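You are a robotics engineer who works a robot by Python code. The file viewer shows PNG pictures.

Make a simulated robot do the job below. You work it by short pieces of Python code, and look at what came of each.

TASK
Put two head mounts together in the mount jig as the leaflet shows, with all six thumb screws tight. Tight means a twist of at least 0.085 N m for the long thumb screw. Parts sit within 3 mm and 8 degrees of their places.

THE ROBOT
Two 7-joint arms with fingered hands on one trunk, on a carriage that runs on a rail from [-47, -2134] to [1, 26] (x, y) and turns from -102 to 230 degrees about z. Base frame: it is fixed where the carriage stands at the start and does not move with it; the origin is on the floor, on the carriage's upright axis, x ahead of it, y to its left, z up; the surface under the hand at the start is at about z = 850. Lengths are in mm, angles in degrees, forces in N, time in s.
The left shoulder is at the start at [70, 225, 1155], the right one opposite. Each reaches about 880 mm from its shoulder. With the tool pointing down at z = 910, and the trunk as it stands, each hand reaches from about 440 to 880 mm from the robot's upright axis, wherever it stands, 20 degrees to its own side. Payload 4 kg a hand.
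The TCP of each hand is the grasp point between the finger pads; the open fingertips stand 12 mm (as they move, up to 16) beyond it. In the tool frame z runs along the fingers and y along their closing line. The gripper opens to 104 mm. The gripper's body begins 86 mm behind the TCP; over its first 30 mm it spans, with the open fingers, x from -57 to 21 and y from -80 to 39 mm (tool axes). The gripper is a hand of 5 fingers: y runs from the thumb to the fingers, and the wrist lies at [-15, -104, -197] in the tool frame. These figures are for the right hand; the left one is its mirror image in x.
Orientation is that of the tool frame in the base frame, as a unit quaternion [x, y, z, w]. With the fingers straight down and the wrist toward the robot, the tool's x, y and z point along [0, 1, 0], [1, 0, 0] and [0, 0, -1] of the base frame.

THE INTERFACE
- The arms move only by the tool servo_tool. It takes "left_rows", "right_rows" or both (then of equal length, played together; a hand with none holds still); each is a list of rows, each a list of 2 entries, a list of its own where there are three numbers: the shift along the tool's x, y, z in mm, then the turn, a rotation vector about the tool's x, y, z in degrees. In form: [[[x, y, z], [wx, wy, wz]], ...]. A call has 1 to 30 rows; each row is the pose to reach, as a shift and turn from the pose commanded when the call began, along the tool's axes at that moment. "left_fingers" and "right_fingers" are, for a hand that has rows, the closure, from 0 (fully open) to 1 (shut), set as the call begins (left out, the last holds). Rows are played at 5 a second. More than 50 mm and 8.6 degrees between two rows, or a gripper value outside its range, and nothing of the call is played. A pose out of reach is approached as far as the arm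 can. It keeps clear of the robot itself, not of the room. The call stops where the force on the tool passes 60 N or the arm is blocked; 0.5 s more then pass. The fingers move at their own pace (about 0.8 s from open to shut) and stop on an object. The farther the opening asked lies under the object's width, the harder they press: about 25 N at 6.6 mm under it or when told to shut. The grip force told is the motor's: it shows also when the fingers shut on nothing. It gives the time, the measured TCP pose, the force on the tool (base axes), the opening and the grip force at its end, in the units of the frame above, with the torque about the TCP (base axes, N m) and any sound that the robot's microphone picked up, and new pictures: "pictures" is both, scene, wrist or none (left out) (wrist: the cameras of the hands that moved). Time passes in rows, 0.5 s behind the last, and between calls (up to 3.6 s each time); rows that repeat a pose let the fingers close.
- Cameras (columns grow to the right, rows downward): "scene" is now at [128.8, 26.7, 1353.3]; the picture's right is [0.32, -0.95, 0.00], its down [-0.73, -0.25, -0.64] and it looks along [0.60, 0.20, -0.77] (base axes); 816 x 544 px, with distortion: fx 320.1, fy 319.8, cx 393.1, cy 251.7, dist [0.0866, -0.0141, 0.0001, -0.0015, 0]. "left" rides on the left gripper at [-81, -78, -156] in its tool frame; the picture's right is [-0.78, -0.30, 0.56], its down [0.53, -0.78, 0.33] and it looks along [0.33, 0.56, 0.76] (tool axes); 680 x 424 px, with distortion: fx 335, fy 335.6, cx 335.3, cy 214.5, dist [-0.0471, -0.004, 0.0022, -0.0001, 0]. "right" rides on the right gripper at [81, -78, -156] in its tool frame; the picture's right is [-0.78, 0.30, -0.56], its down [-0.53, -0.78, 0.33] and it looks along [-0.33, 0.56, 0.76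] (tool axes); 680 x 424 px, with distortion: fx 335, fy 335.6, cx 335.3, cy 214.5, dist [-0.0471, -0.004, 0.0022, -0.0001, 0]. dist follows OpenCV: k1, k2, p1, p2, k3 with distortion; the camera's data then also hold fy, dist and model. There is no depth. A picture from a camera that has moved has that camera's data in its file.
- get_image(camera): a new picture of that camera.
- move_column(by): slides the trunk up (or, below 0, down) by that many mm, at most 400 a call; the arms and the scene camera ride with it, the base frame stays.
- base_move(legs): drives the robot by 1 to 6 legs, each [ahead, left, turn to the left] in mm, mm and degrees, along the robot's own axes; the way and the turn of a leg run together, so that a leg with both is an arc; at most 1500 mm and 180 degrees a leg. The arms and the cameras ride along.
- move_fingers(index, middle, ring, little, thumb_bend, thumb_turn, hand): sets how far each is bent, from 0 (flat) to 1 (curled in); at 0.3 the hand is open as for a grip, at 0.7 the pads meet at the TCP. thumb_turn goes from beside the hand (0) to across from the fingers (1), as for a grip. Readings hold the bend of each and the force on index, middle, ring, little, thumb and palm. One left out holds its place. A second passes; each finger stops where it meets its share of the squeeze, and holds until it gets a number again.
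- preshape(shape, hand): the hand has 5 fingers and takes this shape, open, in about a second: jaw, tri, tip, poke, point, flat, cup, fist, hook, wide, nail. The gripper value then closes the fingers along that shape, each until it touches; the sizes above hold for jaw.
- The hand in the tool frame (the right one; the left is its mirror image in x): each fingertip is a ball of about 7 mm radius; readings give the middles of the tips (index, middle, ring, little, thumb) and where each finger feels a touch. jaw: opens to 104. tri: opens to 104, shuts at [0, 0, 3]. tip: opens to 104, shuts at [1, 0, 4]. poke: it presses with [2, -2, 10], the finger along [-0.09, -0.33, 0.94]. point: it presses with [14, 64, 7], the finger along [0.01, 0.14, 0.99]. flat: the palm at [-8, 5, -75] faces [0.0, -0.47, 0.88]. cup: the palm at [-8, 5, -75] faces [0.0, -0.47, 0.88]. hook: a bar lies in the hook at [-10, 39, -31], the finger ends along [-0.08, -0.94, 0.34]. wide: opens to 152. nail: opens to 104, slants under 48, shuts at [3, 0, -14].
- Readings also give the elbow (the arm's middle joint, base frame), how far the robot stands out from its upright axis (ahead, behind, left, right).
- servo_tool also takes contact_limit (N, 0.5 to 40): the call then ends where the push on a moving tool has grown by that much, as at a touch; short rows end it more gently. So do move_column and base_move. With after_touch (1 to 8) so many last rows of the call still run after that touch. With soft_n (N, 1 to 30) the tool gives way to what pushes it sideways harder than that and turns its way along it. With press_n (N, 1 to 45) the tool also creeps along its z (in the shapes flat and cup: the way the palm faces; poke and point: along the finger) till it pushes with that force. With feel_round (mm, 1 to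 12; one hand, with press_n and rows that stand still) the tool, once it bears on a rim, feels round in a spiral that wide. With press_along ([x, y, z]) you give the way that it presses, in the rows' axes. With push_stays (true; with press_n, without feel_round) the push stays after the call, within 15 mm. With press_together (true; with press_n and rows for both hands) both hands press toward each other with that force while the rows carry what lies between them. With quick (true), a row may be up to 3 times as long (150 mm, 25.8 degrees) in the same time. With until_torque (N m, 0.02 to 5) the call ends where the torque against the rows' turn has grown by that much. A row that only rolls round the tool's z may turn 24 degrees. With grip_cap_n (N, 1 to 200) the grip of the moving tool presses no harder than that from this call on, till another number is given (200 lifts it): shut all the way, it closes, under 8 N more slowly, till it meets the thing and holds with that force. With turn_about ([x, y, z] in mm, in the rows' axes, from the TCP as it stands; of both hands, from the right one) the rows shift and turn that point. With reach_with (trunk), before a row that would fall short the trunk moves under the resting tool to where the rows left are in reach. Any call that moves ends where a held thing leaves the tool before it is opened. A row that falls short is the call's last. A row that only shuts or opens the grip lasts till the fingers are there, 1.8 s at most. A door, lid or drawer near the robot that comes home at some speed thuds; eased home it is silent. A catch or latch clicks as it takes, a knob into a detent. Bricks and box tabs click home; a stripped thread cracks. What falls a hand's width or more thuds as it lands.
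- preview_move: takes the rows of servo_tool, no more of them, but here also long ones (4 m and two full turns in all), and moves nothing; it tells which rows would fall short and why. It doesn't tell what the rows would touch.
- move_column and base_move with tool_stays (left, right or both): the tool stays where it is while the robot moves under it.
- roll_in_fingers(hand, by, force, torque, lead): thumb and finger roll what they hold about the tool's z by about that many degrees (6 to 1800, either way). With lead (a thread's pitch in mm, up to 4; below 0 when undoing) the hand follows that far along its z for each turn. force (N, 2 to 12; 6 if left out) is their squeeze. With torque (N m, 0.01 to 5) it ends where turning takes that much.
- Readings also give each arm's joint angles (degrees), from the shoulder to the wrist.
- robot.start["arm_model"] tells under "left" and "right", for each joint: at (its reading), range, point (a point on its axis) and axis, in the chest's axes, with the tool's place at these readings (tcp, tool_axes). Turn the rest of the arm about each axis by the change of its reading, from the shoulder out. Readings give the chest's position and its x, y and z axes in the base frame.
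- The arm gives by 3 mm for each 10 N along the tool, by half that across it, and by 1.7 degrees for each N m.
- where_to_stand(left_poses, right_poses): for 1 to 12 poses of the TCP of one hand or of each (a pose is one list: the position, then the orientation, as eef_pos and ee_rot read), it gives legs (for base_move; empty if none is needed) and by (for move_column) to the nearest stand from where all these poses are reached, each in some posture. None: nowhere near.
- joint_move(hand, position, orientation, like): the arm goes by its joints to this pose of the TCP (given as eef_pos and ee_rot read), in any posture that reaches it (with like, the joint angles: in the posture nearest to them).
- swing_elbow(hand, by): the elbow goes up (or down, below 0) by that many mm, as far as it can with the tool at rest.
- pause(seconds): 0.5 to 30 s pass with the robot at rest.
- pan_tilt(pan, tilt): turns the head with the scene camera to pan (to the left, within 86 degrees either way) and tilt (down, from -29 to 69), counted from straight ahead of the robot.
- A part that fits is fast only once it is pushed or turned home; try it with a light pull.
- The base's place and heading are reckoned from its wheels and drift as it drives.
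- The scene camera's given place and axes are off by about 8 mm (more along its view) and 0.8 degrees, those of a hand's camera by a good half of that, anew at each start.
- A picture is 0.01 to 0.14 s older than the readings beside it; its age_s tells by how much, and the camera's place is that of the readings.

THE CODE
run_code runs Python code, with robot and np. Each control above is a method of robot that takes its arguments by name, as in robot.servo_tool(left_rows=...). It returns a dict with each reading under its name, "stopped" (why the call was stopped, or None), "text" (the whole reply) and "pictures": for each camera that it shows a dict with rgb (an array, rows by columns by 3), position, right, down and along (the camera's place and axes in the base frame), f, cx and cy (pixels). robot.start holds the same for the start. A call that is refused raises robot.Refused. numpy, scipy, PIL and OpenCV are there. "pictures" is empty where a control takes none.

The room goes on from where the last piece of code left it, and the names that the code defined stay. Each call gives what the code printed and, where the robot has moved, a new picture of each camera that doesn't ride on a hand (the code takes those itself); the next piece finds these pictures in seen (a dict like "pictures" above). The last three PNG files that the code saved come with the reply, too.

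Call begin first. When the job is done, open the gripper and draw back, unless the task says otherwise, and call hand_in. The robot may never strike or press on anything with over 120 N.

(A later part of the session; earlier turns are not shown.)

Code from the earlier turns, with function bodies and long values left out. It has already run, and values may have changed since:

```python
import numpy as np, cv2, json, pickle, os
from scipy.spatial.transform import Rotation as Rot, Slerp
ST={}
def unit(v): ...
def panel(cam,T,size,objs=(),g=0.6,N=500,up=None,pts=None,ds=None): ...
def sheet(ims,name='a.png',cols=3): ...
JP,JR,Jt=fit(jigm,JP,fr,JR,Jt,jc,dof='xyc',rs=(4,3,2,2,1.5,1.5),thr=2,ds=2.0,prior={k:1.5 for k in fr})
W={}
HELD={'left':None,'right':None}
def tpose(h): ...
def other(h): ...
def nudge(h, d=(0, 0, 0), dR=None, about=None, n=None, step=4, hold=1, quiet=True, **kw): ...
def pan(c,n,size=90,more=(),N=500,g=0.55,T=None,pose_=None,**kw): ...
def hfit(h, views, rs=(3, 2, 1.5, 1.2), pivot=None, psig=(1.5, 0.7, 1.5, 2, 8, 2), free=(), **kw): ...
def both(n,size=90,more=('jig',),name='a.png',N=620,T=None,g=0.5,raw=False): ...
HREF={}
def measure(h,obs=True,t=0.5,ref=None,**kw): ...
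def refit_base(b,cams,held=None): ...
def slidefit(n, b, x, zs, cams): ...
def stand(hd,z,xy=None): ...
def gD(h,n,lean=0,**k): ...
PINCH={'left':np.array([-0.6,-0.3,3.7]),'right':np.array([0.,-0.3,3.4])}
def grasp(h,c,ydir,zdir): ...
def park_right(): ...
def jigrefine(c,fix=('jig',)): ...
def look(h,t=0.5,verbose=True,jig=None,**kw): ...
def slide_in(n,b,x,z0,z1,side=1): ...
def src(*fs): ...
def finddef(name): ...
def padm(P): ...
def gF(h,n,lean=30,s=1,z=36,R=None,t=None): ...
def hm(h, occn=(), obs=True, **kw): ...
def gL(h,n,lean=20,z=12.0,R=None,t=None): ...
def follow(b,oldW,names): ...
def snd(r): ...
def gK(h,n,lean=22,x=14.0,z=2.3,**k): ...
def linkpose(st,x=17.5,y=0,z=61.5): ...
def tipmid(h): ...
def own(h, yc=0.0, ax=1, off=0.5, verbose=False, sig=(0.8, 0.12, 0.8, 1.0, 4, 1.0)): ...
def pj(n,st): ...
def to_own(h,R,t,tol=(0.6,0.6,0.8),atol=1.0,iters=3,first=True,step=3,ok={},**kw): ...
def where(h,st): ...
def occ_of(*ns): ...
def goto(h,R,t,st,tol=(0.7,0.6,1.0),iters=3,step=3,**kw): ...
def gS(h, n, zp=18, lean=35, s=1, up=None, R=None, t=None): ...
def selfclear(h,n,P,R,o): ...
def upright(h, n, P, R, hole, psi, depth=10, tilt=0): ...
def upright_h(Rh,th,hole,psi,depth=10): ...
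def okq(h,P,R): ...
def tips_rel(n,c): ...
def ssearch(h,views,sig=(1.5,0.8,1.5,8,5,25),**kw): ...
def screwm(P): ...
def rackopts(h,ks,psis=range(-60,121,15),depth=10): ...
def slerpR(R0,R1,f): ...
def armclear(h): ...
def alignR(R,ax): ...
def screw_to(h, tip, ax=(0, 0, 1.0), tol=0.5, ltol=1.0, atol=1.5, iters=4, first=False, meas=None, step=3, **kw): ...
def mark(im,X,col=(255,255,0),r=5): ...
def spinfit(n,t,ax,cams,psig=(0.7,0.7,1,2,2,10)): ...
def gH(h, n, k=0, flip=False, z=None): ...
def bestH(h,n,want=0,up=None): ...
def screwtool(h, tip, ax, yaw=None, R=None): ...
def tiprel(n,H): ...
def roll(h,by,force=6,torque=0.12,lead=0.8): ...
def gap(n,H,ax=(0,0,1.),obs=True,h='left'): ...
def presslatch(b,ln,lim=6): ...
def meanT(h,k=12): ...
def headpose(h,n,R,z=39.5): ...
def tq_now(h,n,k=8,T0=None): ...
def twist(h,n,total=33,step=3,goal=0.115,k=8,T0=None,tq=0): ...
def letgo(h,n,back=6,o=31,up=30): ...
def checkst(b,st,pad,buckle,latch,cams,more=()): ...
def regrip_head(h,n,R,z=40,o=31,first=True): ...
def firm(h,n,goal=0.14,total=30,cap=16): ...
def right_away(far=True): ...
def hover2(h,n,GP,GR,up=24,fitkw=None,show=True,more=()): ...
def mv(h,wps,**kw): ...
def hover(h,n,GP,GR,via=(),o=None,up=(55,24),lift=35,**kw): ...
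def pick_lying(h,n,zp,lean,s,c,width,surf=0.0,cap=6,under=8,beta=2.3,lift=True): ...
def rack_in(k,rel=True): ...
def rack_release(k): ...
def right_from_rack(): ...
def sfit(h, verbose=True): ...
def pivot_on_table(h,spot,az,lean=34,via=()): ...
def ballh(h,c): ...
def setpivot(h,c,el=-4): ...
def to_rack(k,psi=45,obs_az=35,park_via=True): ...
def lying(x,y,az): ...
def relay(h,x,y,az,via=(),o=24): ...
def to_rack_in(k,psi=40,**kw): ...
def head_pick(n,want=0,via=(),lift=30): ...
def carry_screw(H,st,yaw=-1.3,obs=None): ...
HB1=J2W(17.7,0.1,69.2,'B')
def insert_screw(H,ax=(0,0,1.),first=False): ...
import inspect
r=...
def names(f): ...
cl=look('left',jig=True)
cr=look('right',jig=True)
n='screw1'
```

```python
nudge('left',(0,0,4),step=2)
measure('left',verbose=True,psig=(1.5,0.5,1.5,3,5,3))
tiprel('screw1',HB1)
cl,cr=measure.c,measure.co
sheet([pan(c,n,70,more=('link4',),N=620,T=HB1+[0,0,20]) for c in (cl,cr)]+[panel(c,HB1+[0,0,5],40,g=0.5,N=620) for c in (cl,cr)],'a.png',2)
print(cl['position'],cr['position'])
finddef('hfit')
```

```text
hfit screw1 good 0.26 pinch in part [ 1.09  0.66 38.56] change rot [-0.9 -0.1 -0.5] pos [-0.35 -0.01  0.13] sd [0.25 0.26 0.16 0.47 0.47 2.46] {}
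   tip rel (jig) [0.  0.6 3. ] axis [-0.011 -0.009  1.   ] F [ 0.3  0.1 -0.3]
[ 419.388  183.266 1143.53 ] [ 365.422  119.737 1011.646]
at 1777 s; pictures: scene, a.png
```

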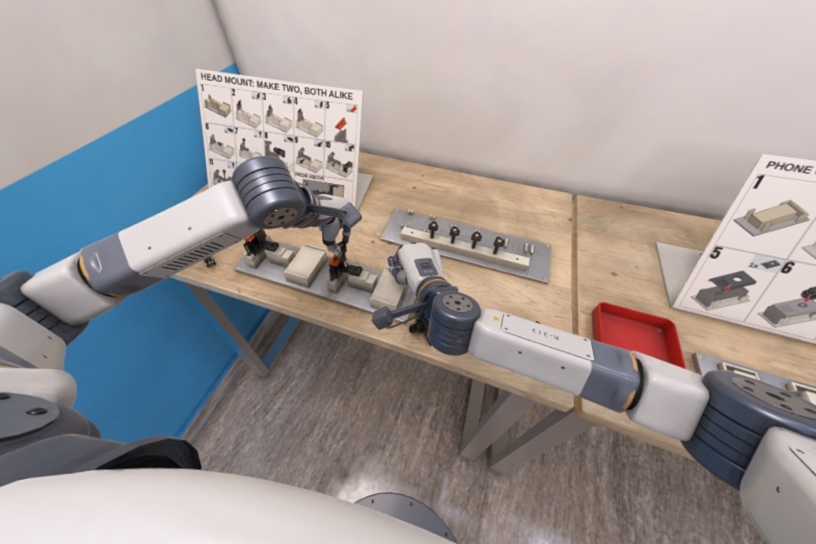

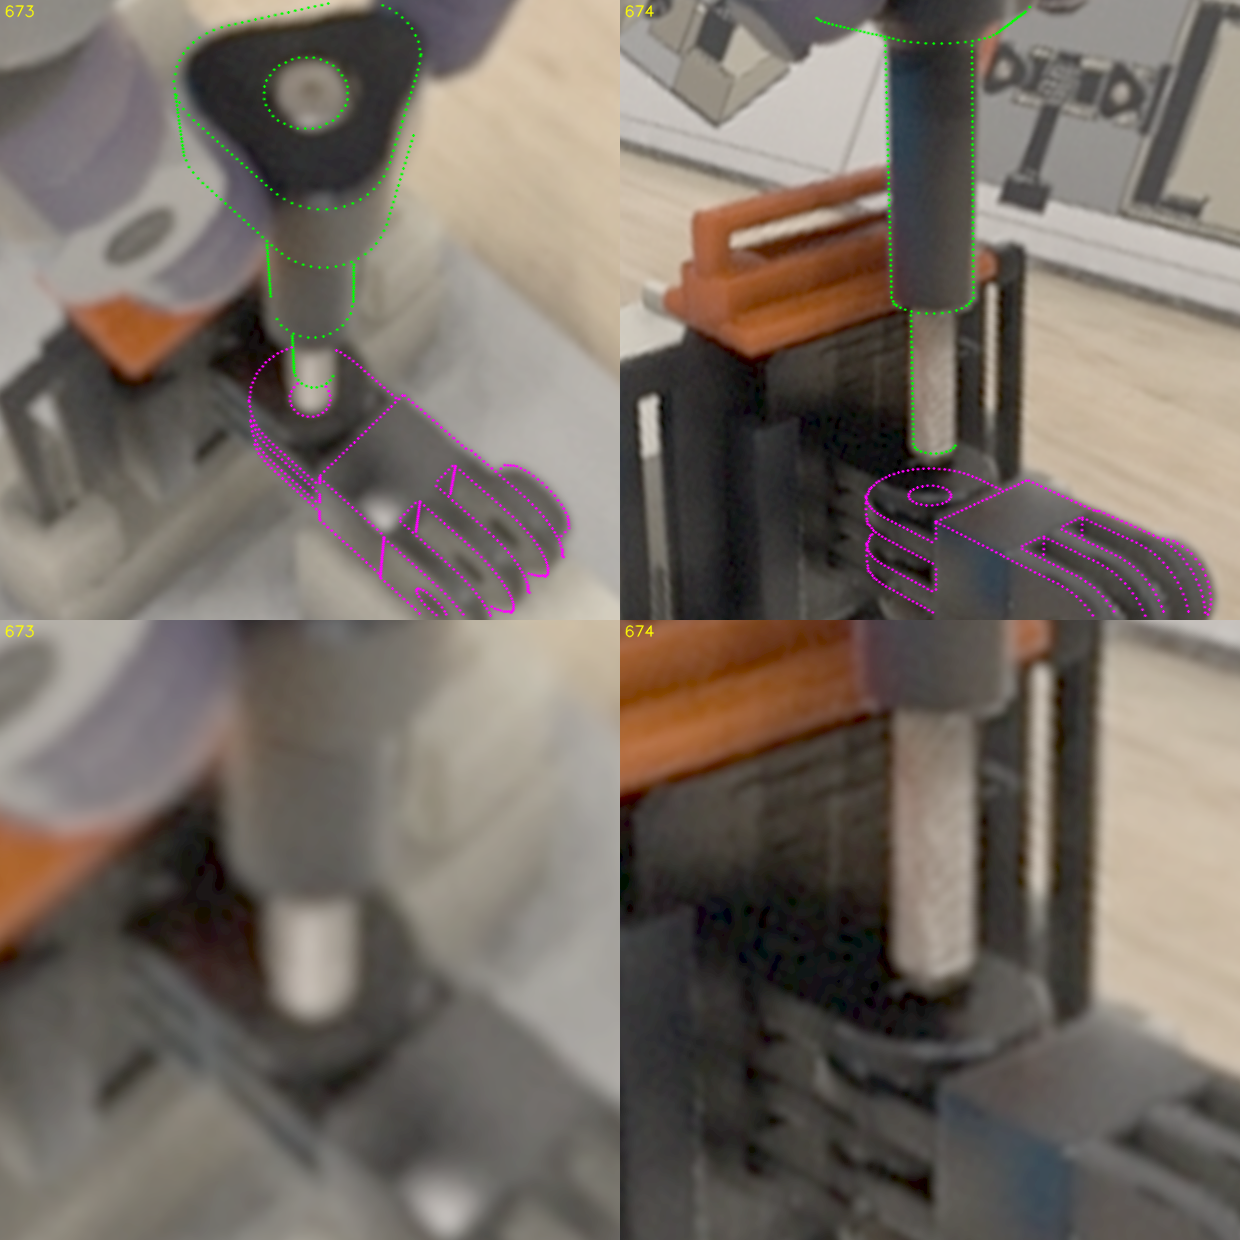

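```python
n='screw1'
R0,t0=W[n]; hd=t0+R0[:,2]*44
u=unit(np.r_[(cr['position']-HB1)[:2],0])
ims=[]
for d in (1.5,3):
    tip=t0-18*R0[:,2]+u*d+[0,0,0.3*d]
    ax=unit(hd-tip); R1=alignR(R0[:,2],ax)@R0 if False else None
    v=np.cross(R0[:,2],ax); R1=Rot.from_rotvec(v).as_matrix()@R0
    pz=(R1,tip+18*ax)
    ims+=[pan(c,n,50,N=500,T=HB1+[0,0,18],pose_=pz) for c in (cl,cr)]
sheet(ims,'a.png',2); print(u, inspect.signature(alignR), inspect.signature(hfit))
```

```text
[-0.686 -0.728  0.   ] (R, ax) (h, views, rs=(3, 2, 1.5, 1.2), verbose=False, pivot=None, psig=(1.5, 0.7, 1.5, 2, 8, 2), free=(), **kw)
at 1777 s; pictures: a.png
```

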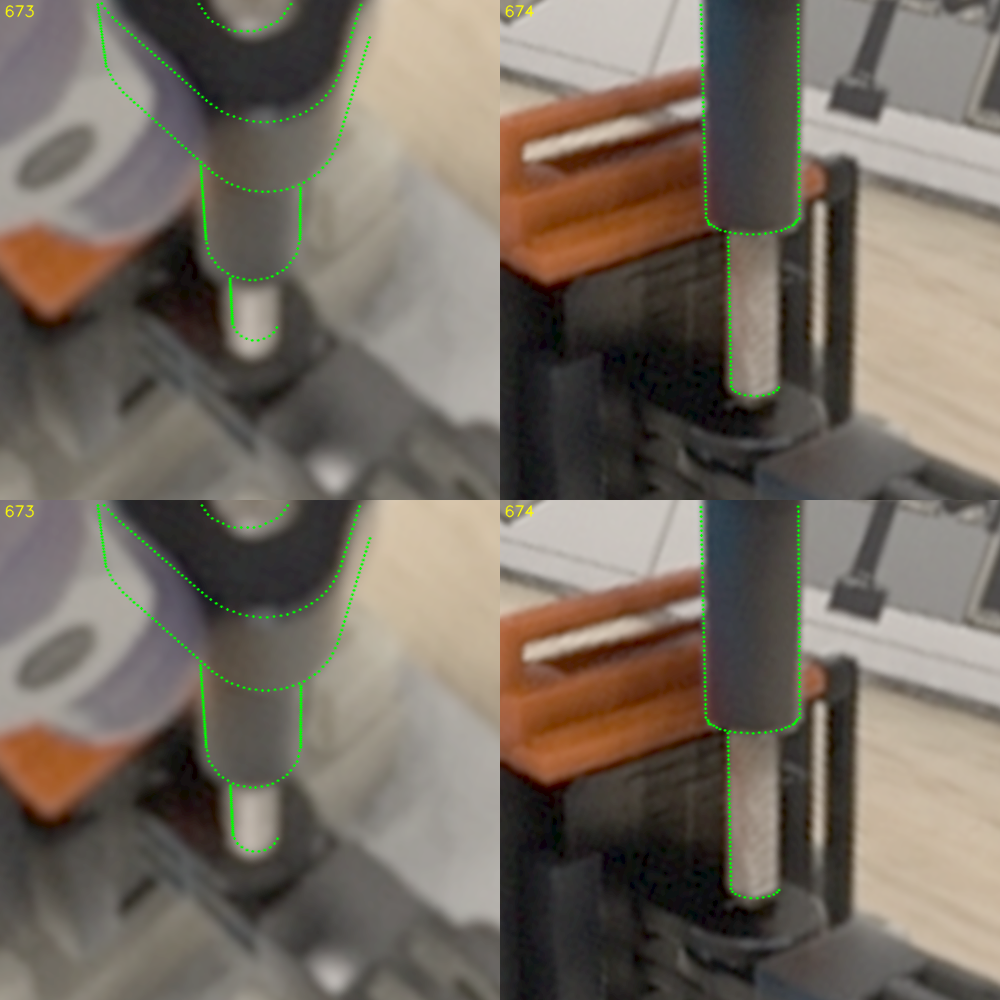

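```python
tip=t0-18*R0[:,2]+u*2.8+[0,0,0.7]; hd2=hd+u*0.6+[0,0,0.5]
ax=unit(hd2-tip); R1=Rot.from_rotvec(np.cross(R0[:,2],ax)).as_matrix()@R0
W[n]=(R1,tip+18*ax)
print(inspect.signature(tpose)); 
tp,tR=measure.c['tp'],measure.c['tR']
print(tp, tpose('left')[0], HREF.get('left'))
HELD['left']=(n,tR.T@R1,tR.T@(W[n][1]-tp))
HREF['left']=HELD['left'] if len(HREF['left'])==3 else HELD['left'][1:]
tiprel(n,HB1)
dR=Rot.from_rotvec(np.cross(ax,[0,0,1.])).as_matrix()
d=HB1+[0,0,3]-tip
print(d)
nudge('left',d,dR,about=tip,step=1.5)
cl=look('left',verbose=False); cr=look('right',verbose=False,jig=True)
print(W[n]); tiprel(n,HB1)
sheet([pan(c,n,50,more=('link4',),N=620,T=HB1+[0,0,16]) for c in (cl,cr)]+[panel(c,HB1+[0,0,3],30,g=0.45,N=620) for c in (cl,cr)],'a.png',2)
```

```text
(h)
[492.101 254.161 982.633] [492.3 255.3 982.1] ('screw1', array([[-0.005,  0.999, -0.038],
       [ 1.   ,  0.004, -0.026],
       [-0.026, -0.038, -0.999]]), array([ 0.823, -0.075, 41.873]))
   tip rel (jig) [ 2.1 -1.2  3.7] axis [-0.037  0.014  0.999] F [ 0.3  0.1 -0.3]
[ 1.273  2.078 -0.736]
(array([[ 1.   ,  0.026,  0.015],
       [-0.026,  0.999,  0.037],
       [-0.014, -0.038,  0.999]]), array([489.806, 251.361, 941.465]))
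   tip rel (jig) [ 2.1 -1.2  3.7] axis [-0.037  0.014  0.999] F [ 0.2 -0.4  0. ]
at 1779 s; pictures: scene, a.png
```

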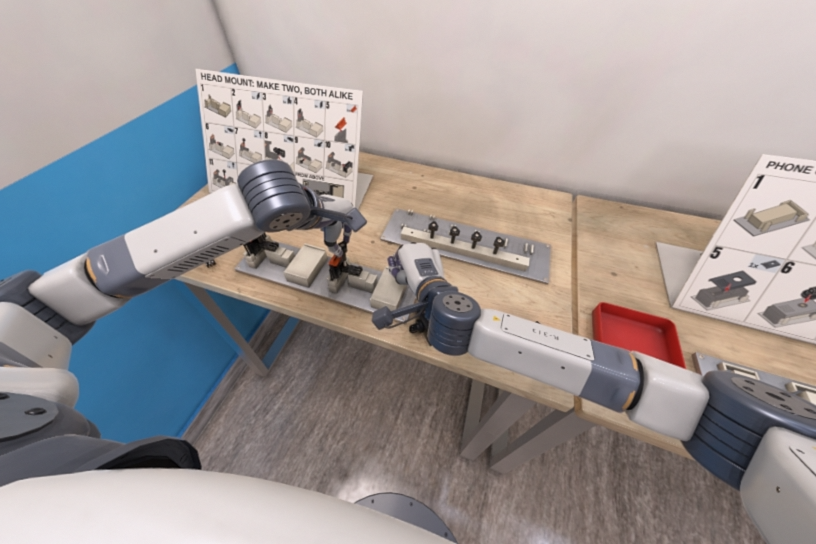

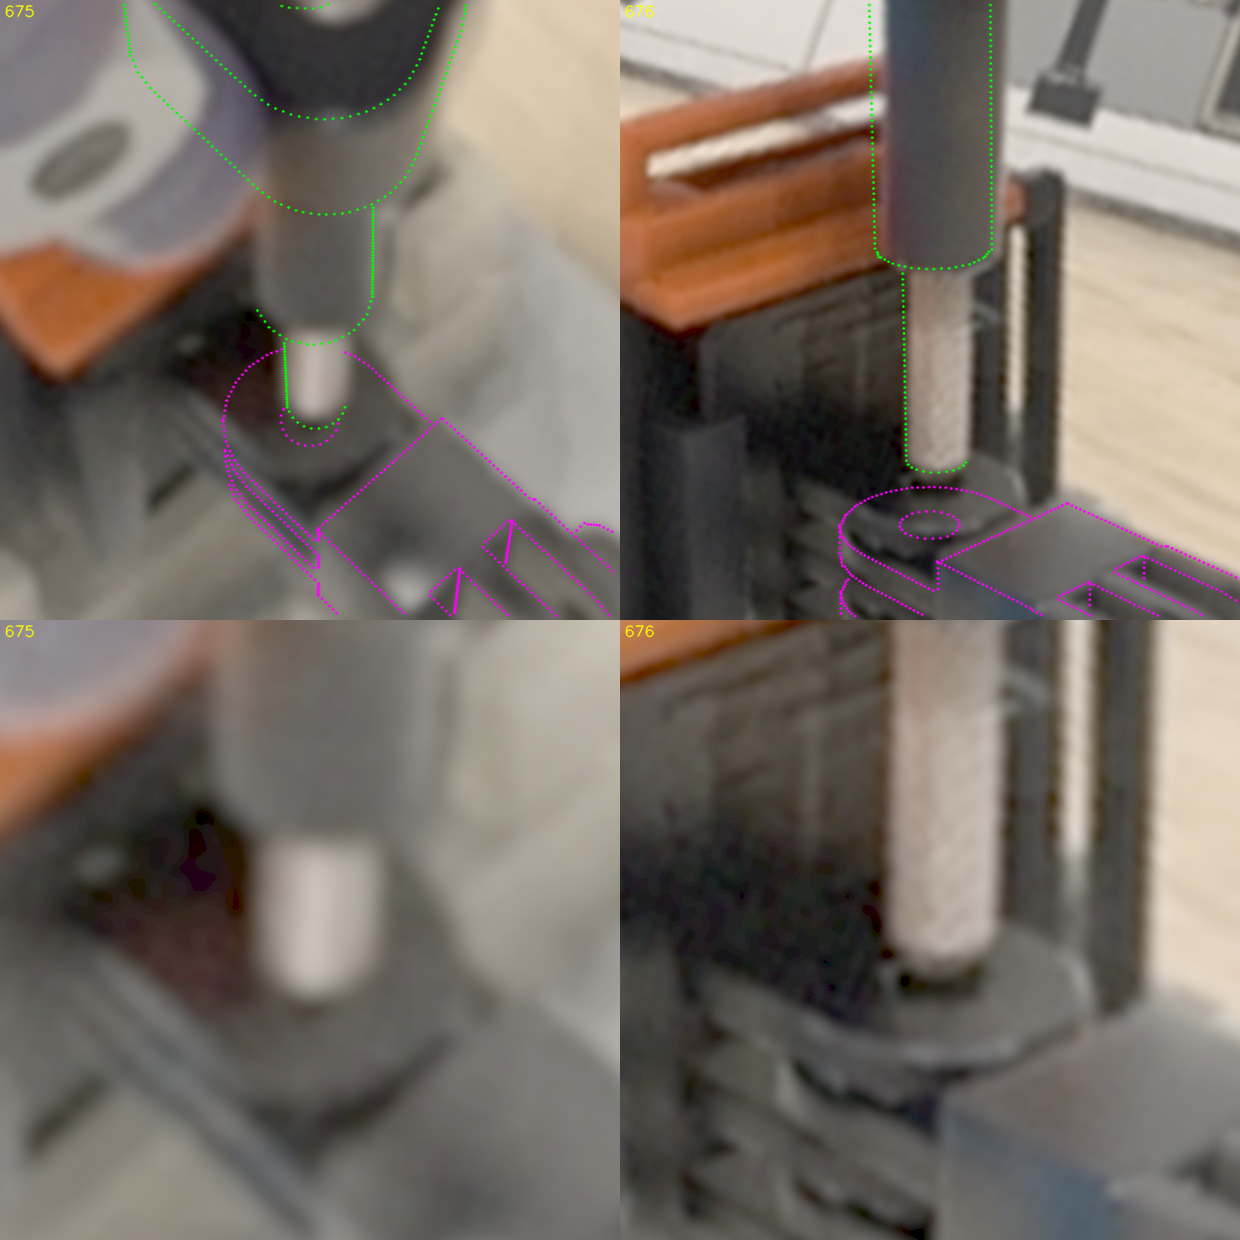

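```python
def updW(h,c):
    n,Rh,th=HELD[h]; W[n]=(c['tR']@Rh,c['tp']+c['tR']@th); return W[n]
def ring(H,ax,r,k=24):
    ax=unit(np.array(ax,float)); a=unit(np.cross(ax,[0.3,1,0.2])); b=np.cross(ax,a)
    return [H+r*(a*np.cos(t)+b*np.sin(t)) for t in np.linspace(0,2*np.pi,k,endpoint=False)]
def showtip(H,ax=(0,0,1.),size=30,h='left',obs=True,g=0.45):
    cl=look(h,verbose=False); cs=[cl]
    if obs: cs.append(look(other(h),verbose=False,jig=True))
    n=HELD[h][0]; updW(h,cl); tiprel(n,H); T=H+np.array(ax)*4
    sheet([pan(c,n,size,N=560,T=T,g=g,pts=ring(H,ax,2.9,12)+ring(H,ax,7.5,16)) for c in cs]+[panel(c,T,size,g=g,N=560) for c in cs],'a.png',2)
    return cs
cs=showtip(HB1)
```

```text
tip rel (jig) [1.  0.6 2.6] axis [-0. -0.  1.] F [ 0.1 -0.  -0.1]
at 1780 s; pictures: scene, a.png
```

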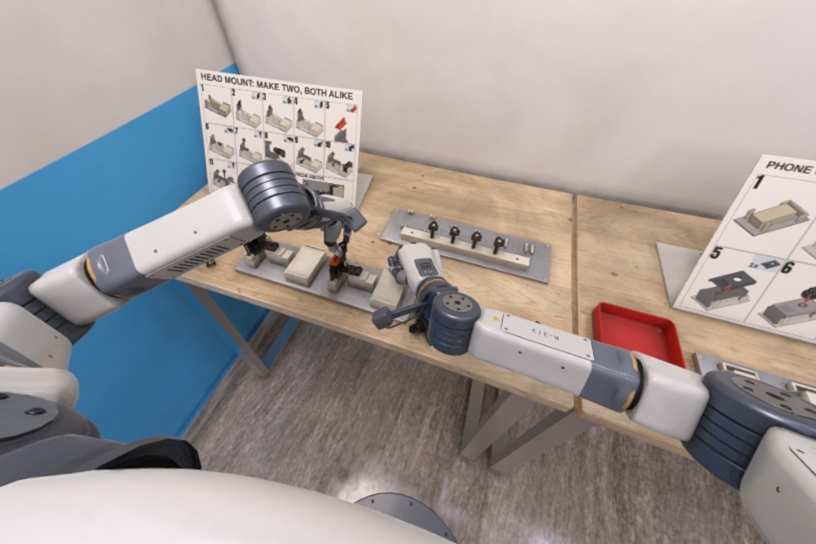

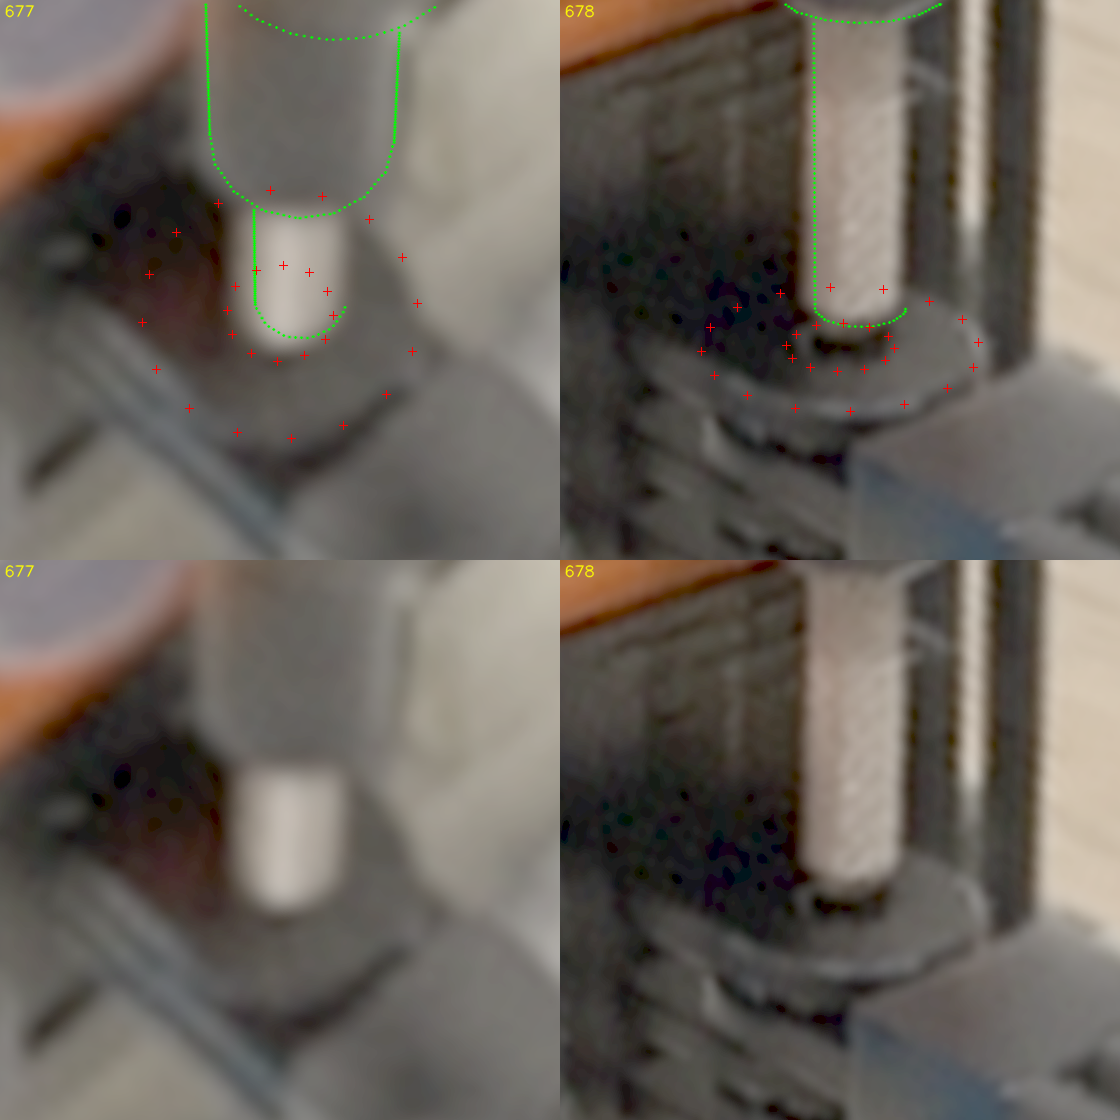

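```python
nudge('left',JR@np.array([-1.0,0,0]),n=2)
cl=look('left',verbose=False); updW('left',cl); tiprel(n,HB1)
r=nudge('left',(0,0,-6),step=0.8,contact_limit=2.5,hold=0); snd(r); print(r['stopped'])
cs=showtip(HB1)
```

```text
tip rel (jig) [-1.1  0.1  3.6] axis [-0.001 -0.     1.   ] F [-0.2  0.1 -0.3]
None
   tip rel (jig) [-0.2  0.2 -2.3] axis [-0.001  0.     1.   ] F [ 0.1 -0.3 -0.1]
at 1784 s; pictures: scene, a.png
```

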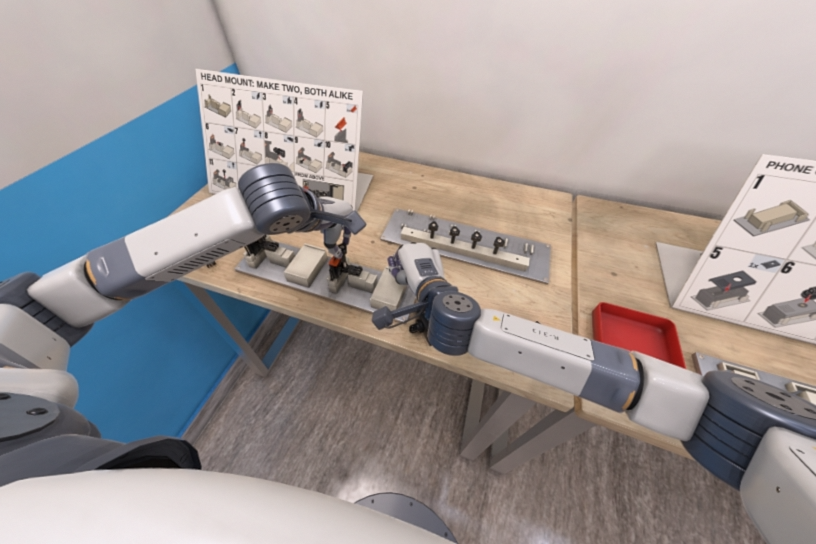

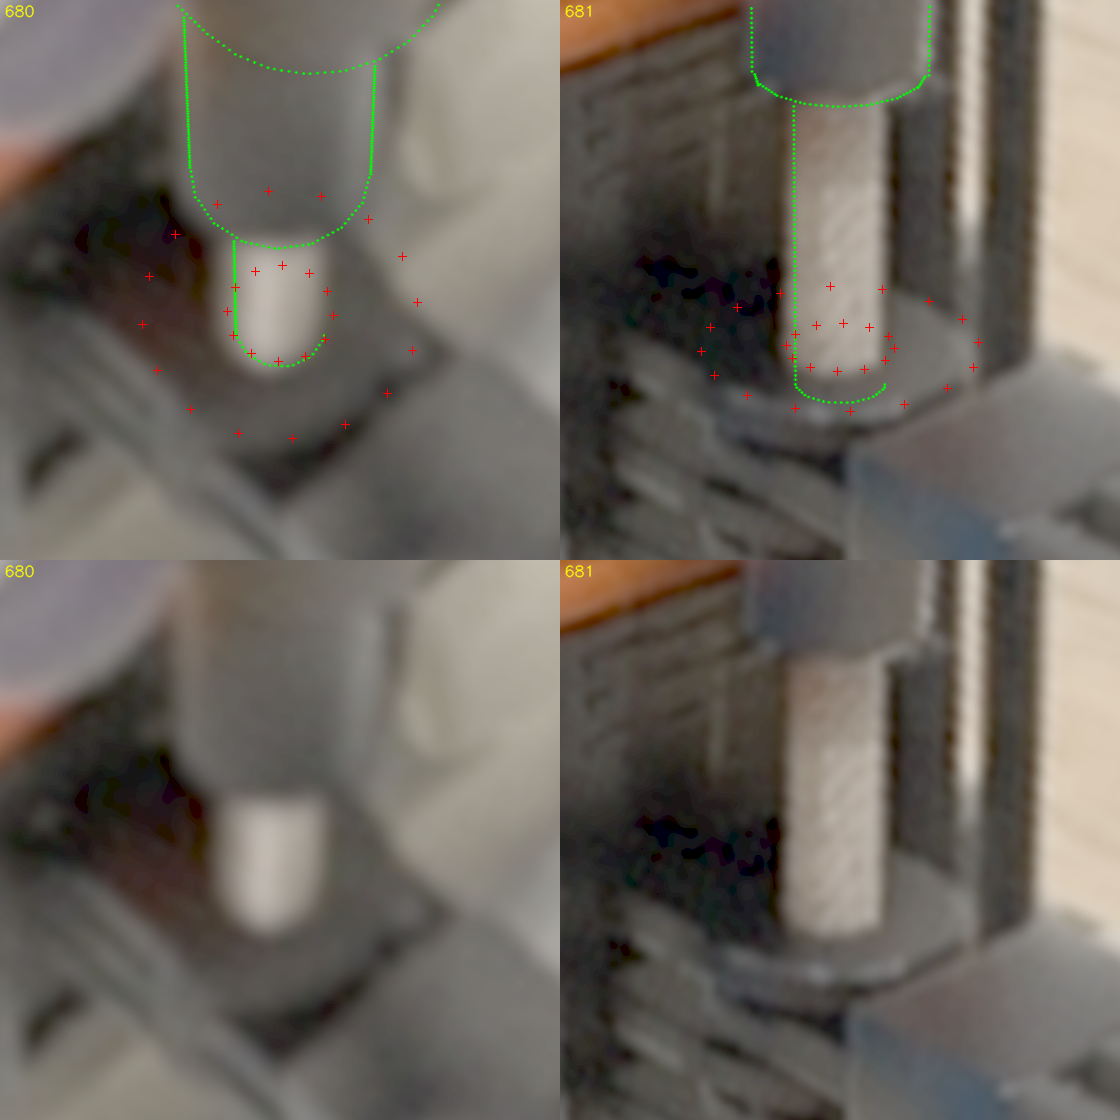

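```python
r=nudge('left',(0,0,-7),step=0.8,contact_limit=2.5,hold=0); snd(r); print(r['stopped'])
cl=look('left',verbose=False); updW('left',cl); tiprel(n,HB1)
if not r['stopped']:
    r=nudge('left',(0,0,-7.5),step=0.8,contact_limit=2.5,hold=0); snd(r); print(r['stopped'])
cs=showtip(HB1,size=50)
```

```text
None
   tip rel (jig) [-1.5 -0.5 -9.9] axis [-0.001 -0.     1.   ] F [-0.  -0.2 -0.4]
t=1789.2 stop=stopped in row 9 (left hand): the force on the tool changed by as much as was asked | left p=[493.2, 255.9, 963.9] F=[-0.1, 0.6, 0.7] T=[0.0, -0.01, 0.04] open=19.8 grip=4.8 ff=[3.4, 0.0, 0.0, 0.0, 3.8, 0.0]
stopped in row 9 (left hand): the force on the tool changed by as much as was asked; the commanded pose now lies on the row's line, as far along as the tool got
   tip rel (jig) [ -0.4  -0.2 -15.1] axis [-0.001 -0.     1.   ] F [ 0.1 -0.3  1.2]
at 1790 s; pictures: scene, a.png
```

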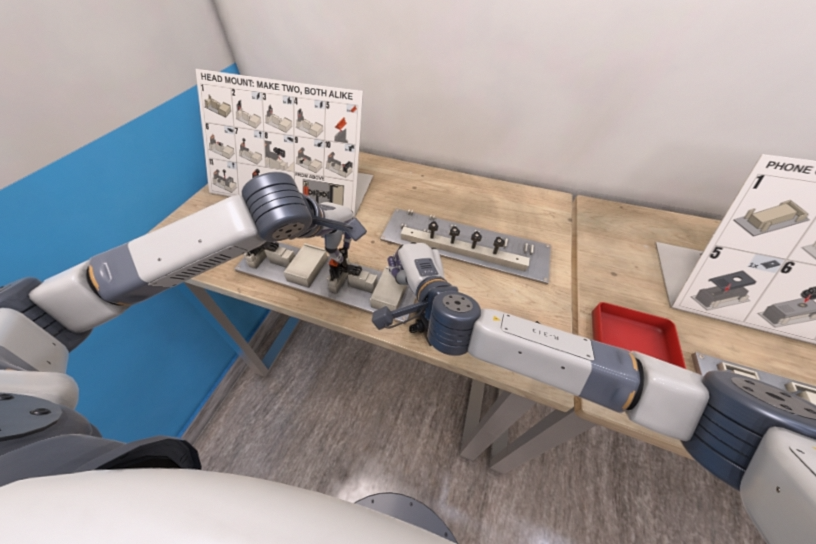

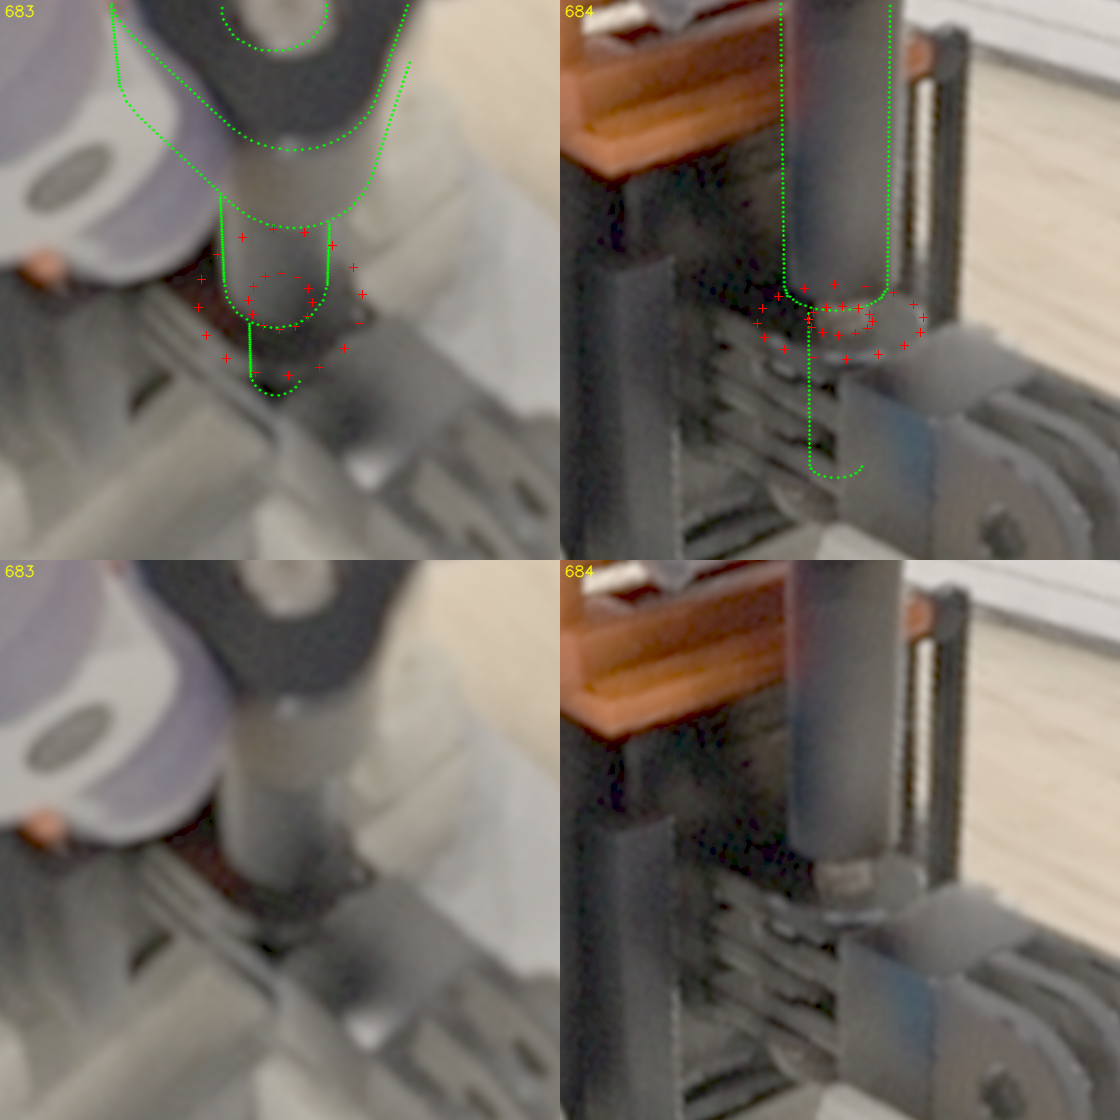

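```python
r=roll('left',720)
gap('screw1',HB1)
both('screw1',70,more=('link4','latch1'),T=HB1+[0,0,20],raw=True,N=560)
```

```text
time: 1822.3 | left_eef_pos: [493.9, 254.7, 961.8] | left_wrist_force: [0.0, 0.0, 0.2] | left_wrist_torque: [0.01, 0.03, 0.01] | left_opening: 30.5 | left_finger forces: [0.1, 0.0, 0.0, 0.0, 0.1, 0.0] | left_joint angles: [26.6, 56.1, -33.9, 125.6, 36.9, -79.2, 47.7] | fingers rolled: 723.0 | strokes: 16
screw1 score 0.22 shoulder [491.01 252.28 922.03] axis [ 0.01  -0.027  1.   ] lobe az 42.5
   gap (jig axes) [0.48 0.22 2.28]
at 1823 s; pictures: scene, a.png
```

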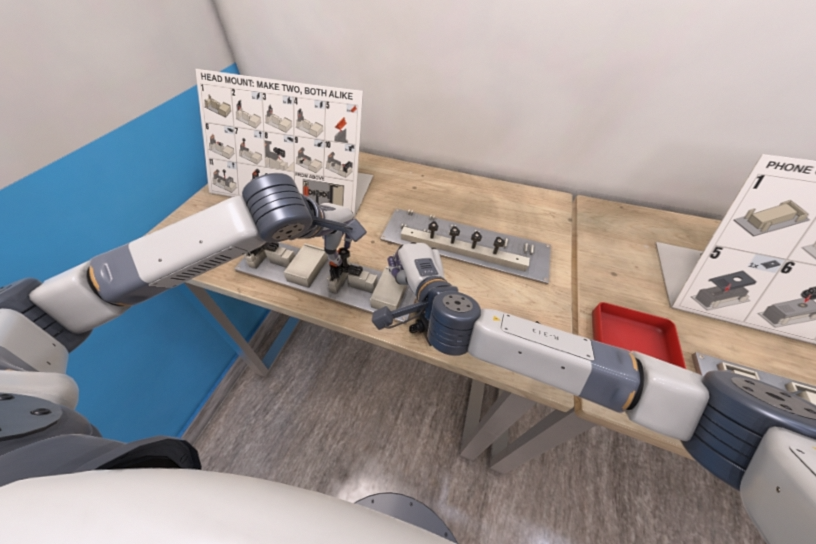

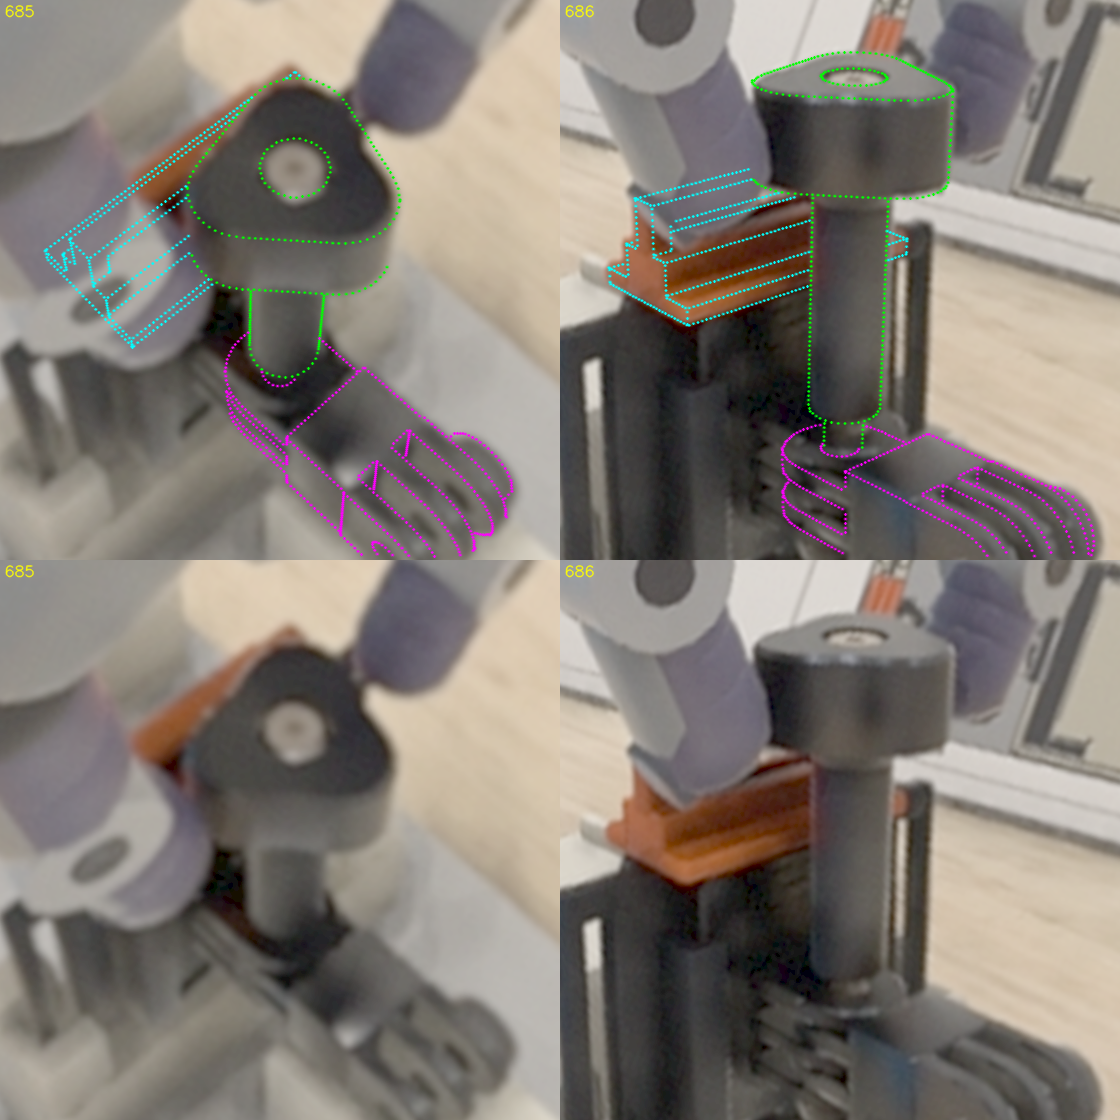

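```python
nudge('left',(0,0,2),n=2)
r=roll('left',360,torque=0.03)
gap('screw1',HB1)
print(r['stopped'])
both('screw1',70,more=('link4','latch1'),T=HB1+[0,0,20],raw=True,N=560)
```

```text
time: 1842.2 | left_eef_pos: [493.4, 255.9, 963.2] | left_wrist_force: [-0.4, -0.7, 0.2] | left_mean force: [-0.12, 0.04, 0.11] | left_wrist_torque: [-0.02, -0.01, 0.01] | left_opening: 29.4 | left_finger forces: [0.0, 0.0, 0.1, 0.0, 0.0, 0.1] | left_joint angles: [26.8, 56.1, -33.7, 125.7, 37.2, -79.4, 47.6] | fingers rolled: 362.0 | strokes: 8
screw1 score 0.28 shoulder [490.89 252.26 921.72] axis [ 0.009 -0.021  1.   ] lobe az 52.2
   gap (jig axes) [0.51 0.09 1.98]
None
at 1843 s; pictures: scene, a.png
```

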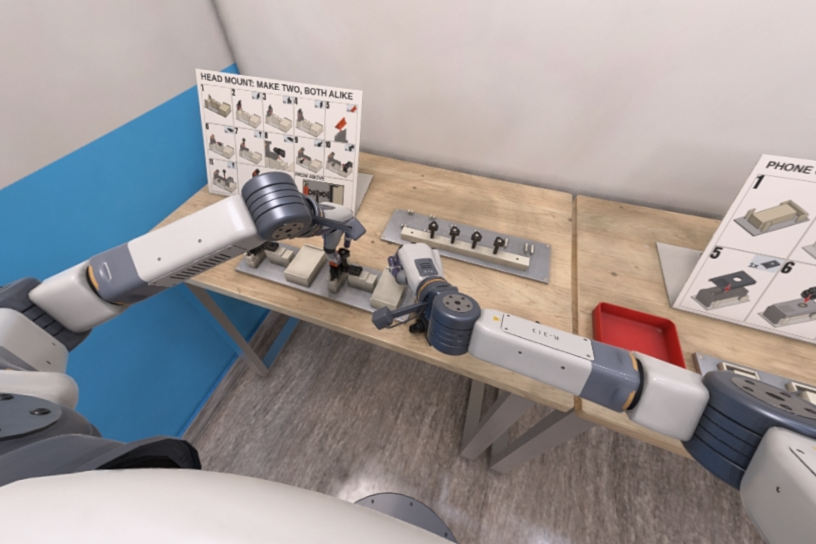

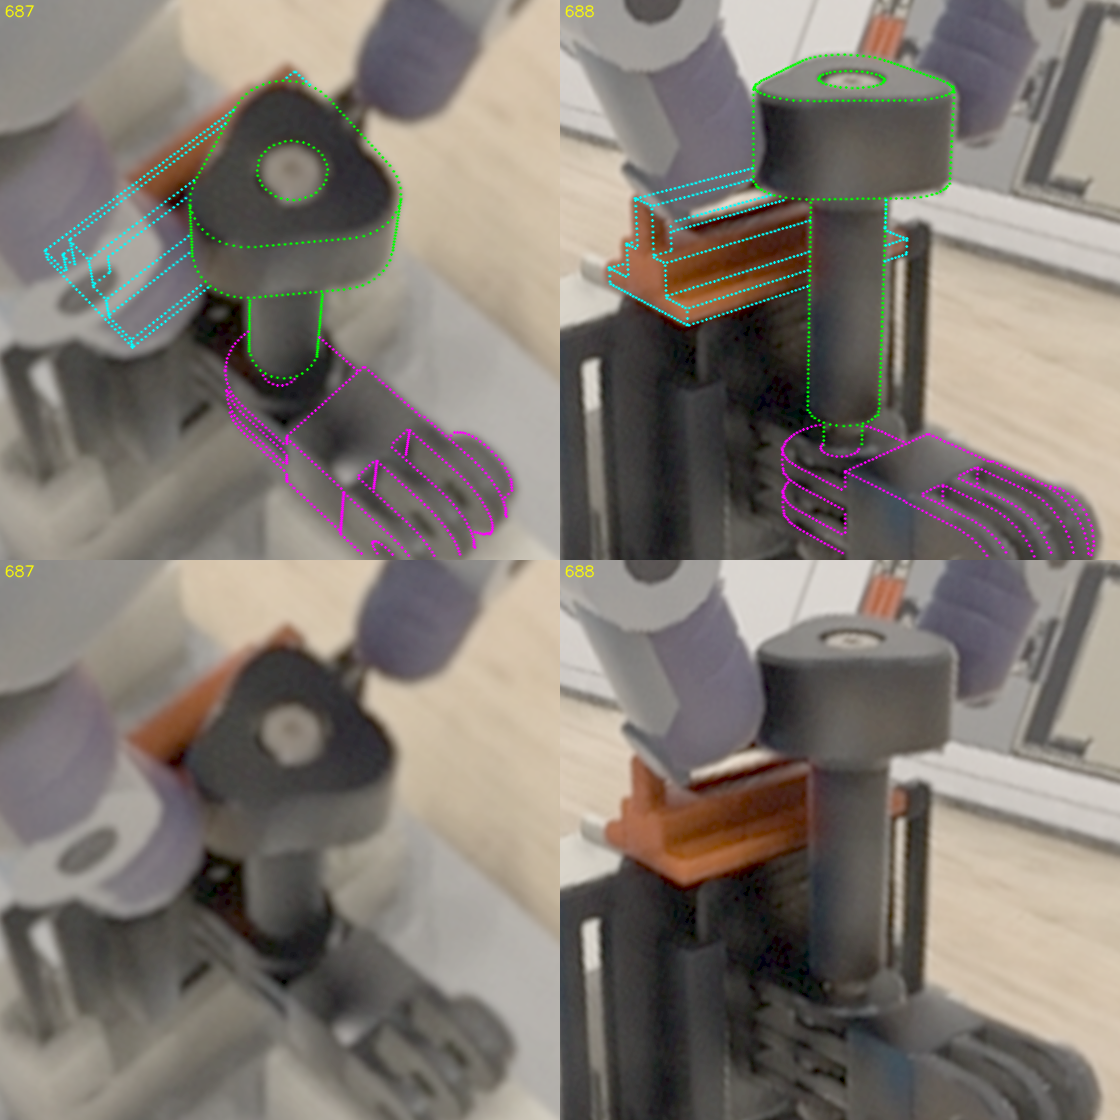

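```python
r=roll('left',720,torque=0.03)
gap('screw1',HB1)
print(r['stopped'])
both('screw1',70,more=('link4','latch1'),T=HB1+[0,0,20],raw=True,N=560)
```

```text
time: 1852.0 | left_eef_pos: [493.1, 255.9, 962.9] | left_wrist_force: [0.3, 0.5, 0.7] | left_mean force: [-0.11, 0.17, 0.11] | left_wrist_torque: [-0.02, 0.01, 0.05] | left_opening: 23.2 | left_finger forces: [0.1, 0.1, 0.0, 0.0, 0.1, 0.1] | left_joint angles: [26.8, 56.1, -33.7, 125.7, 37.1, -79.4, 47.6] | fingers rolled: 178.0 | strokes: 3 | stopped: the twist at the wrist rose to the torque asked for
screw1 score 0.29 shoulder [490.85 252.08 921.88] axis [ 0.038 -0.029  0.999] lobe az 45.5
   gap (jig axes) [0.68 0.06 2.14]
the twist at the wrist rose to the torque asked for
at 1852 s; pictures: scene, a.png
```

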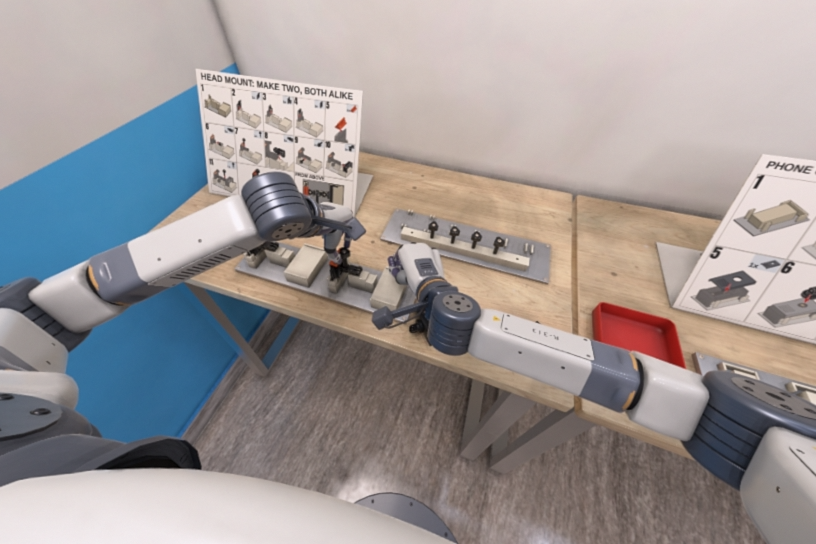

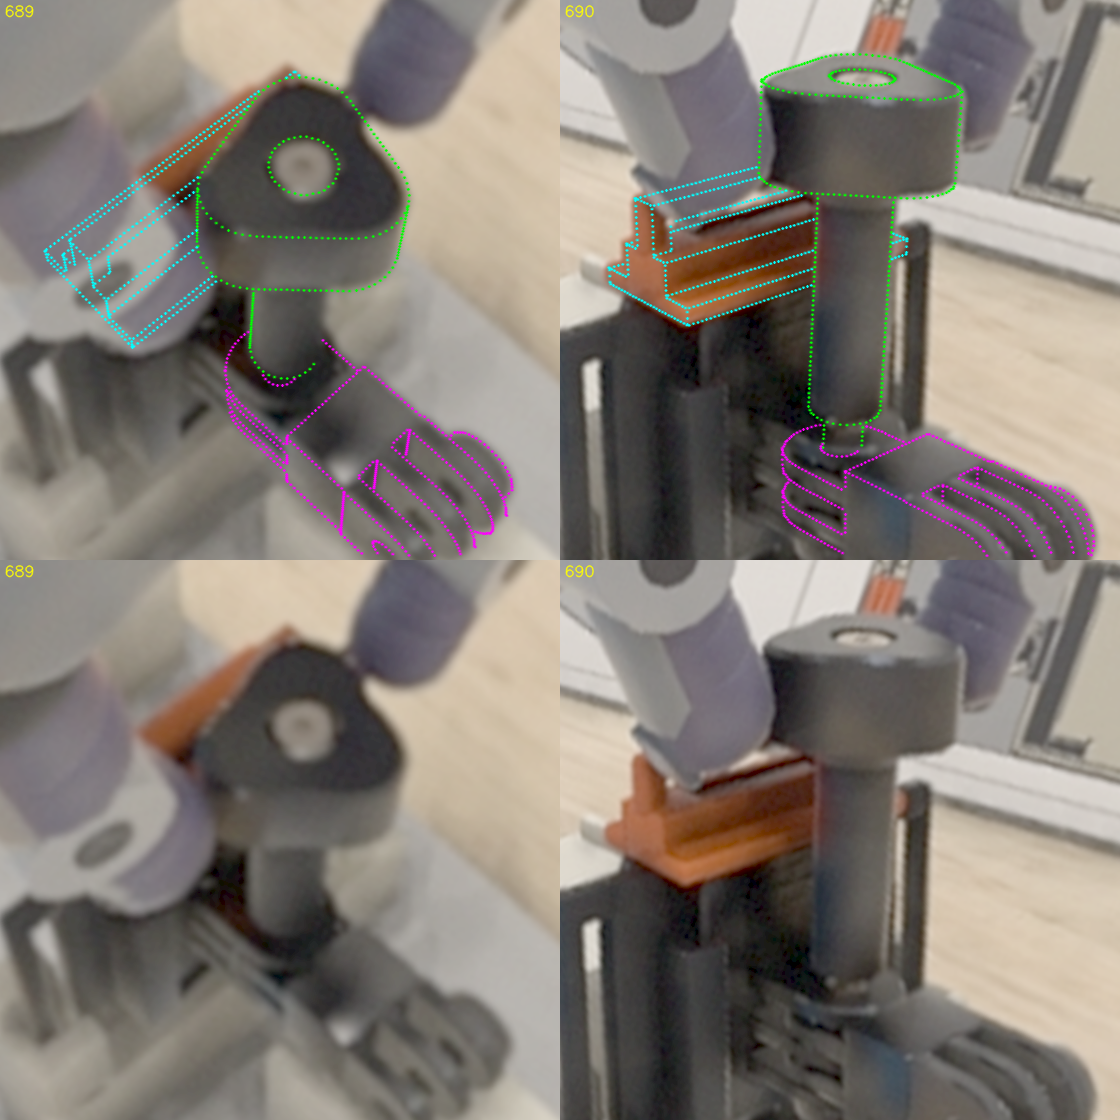

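```python
c=measure.c
print(c['tp'], tipmid('left'), ST['left_fingertips'], PINCH)
R,t=W['screw1']
pm=c['tp']+c['tR']@np.array(tipmid('left'))
print('pinch mid in screw', R.T@(pm-t), 'rel hole', JR.T@(pm-HB1))
print('PINCH rel hole', JR.T@(c['tp']+c['tR']@np.array(PINCH if not isinstance(PINCH,dict) else PINCH['left'])-HB1))
finddef('tipmid'); finddef('headpose'); finddef('balls')
```

```text
[492.998 255.594 963.518] [ 0.   -0.1   3.45] [[0.6, 20.6, 4.1], [8.3, -2.8, -46.9], [24.9, -6.6, -56.1], [36.1, -8.5, -62.9], [-0.6, -20.8, 2.8]] {'left': array([-0.6, -0.3,  3.7]), 'right': array([ 0. , -0.3,  3.4])}
pinch mid in screw [ 3.662  2.798 38.123] rel hole [-2.828  2.02  40.326]
PINCH rel hole [-2.224  1.82  40.084]
at 1852 s; pictures: none, as the robot has not moved
```

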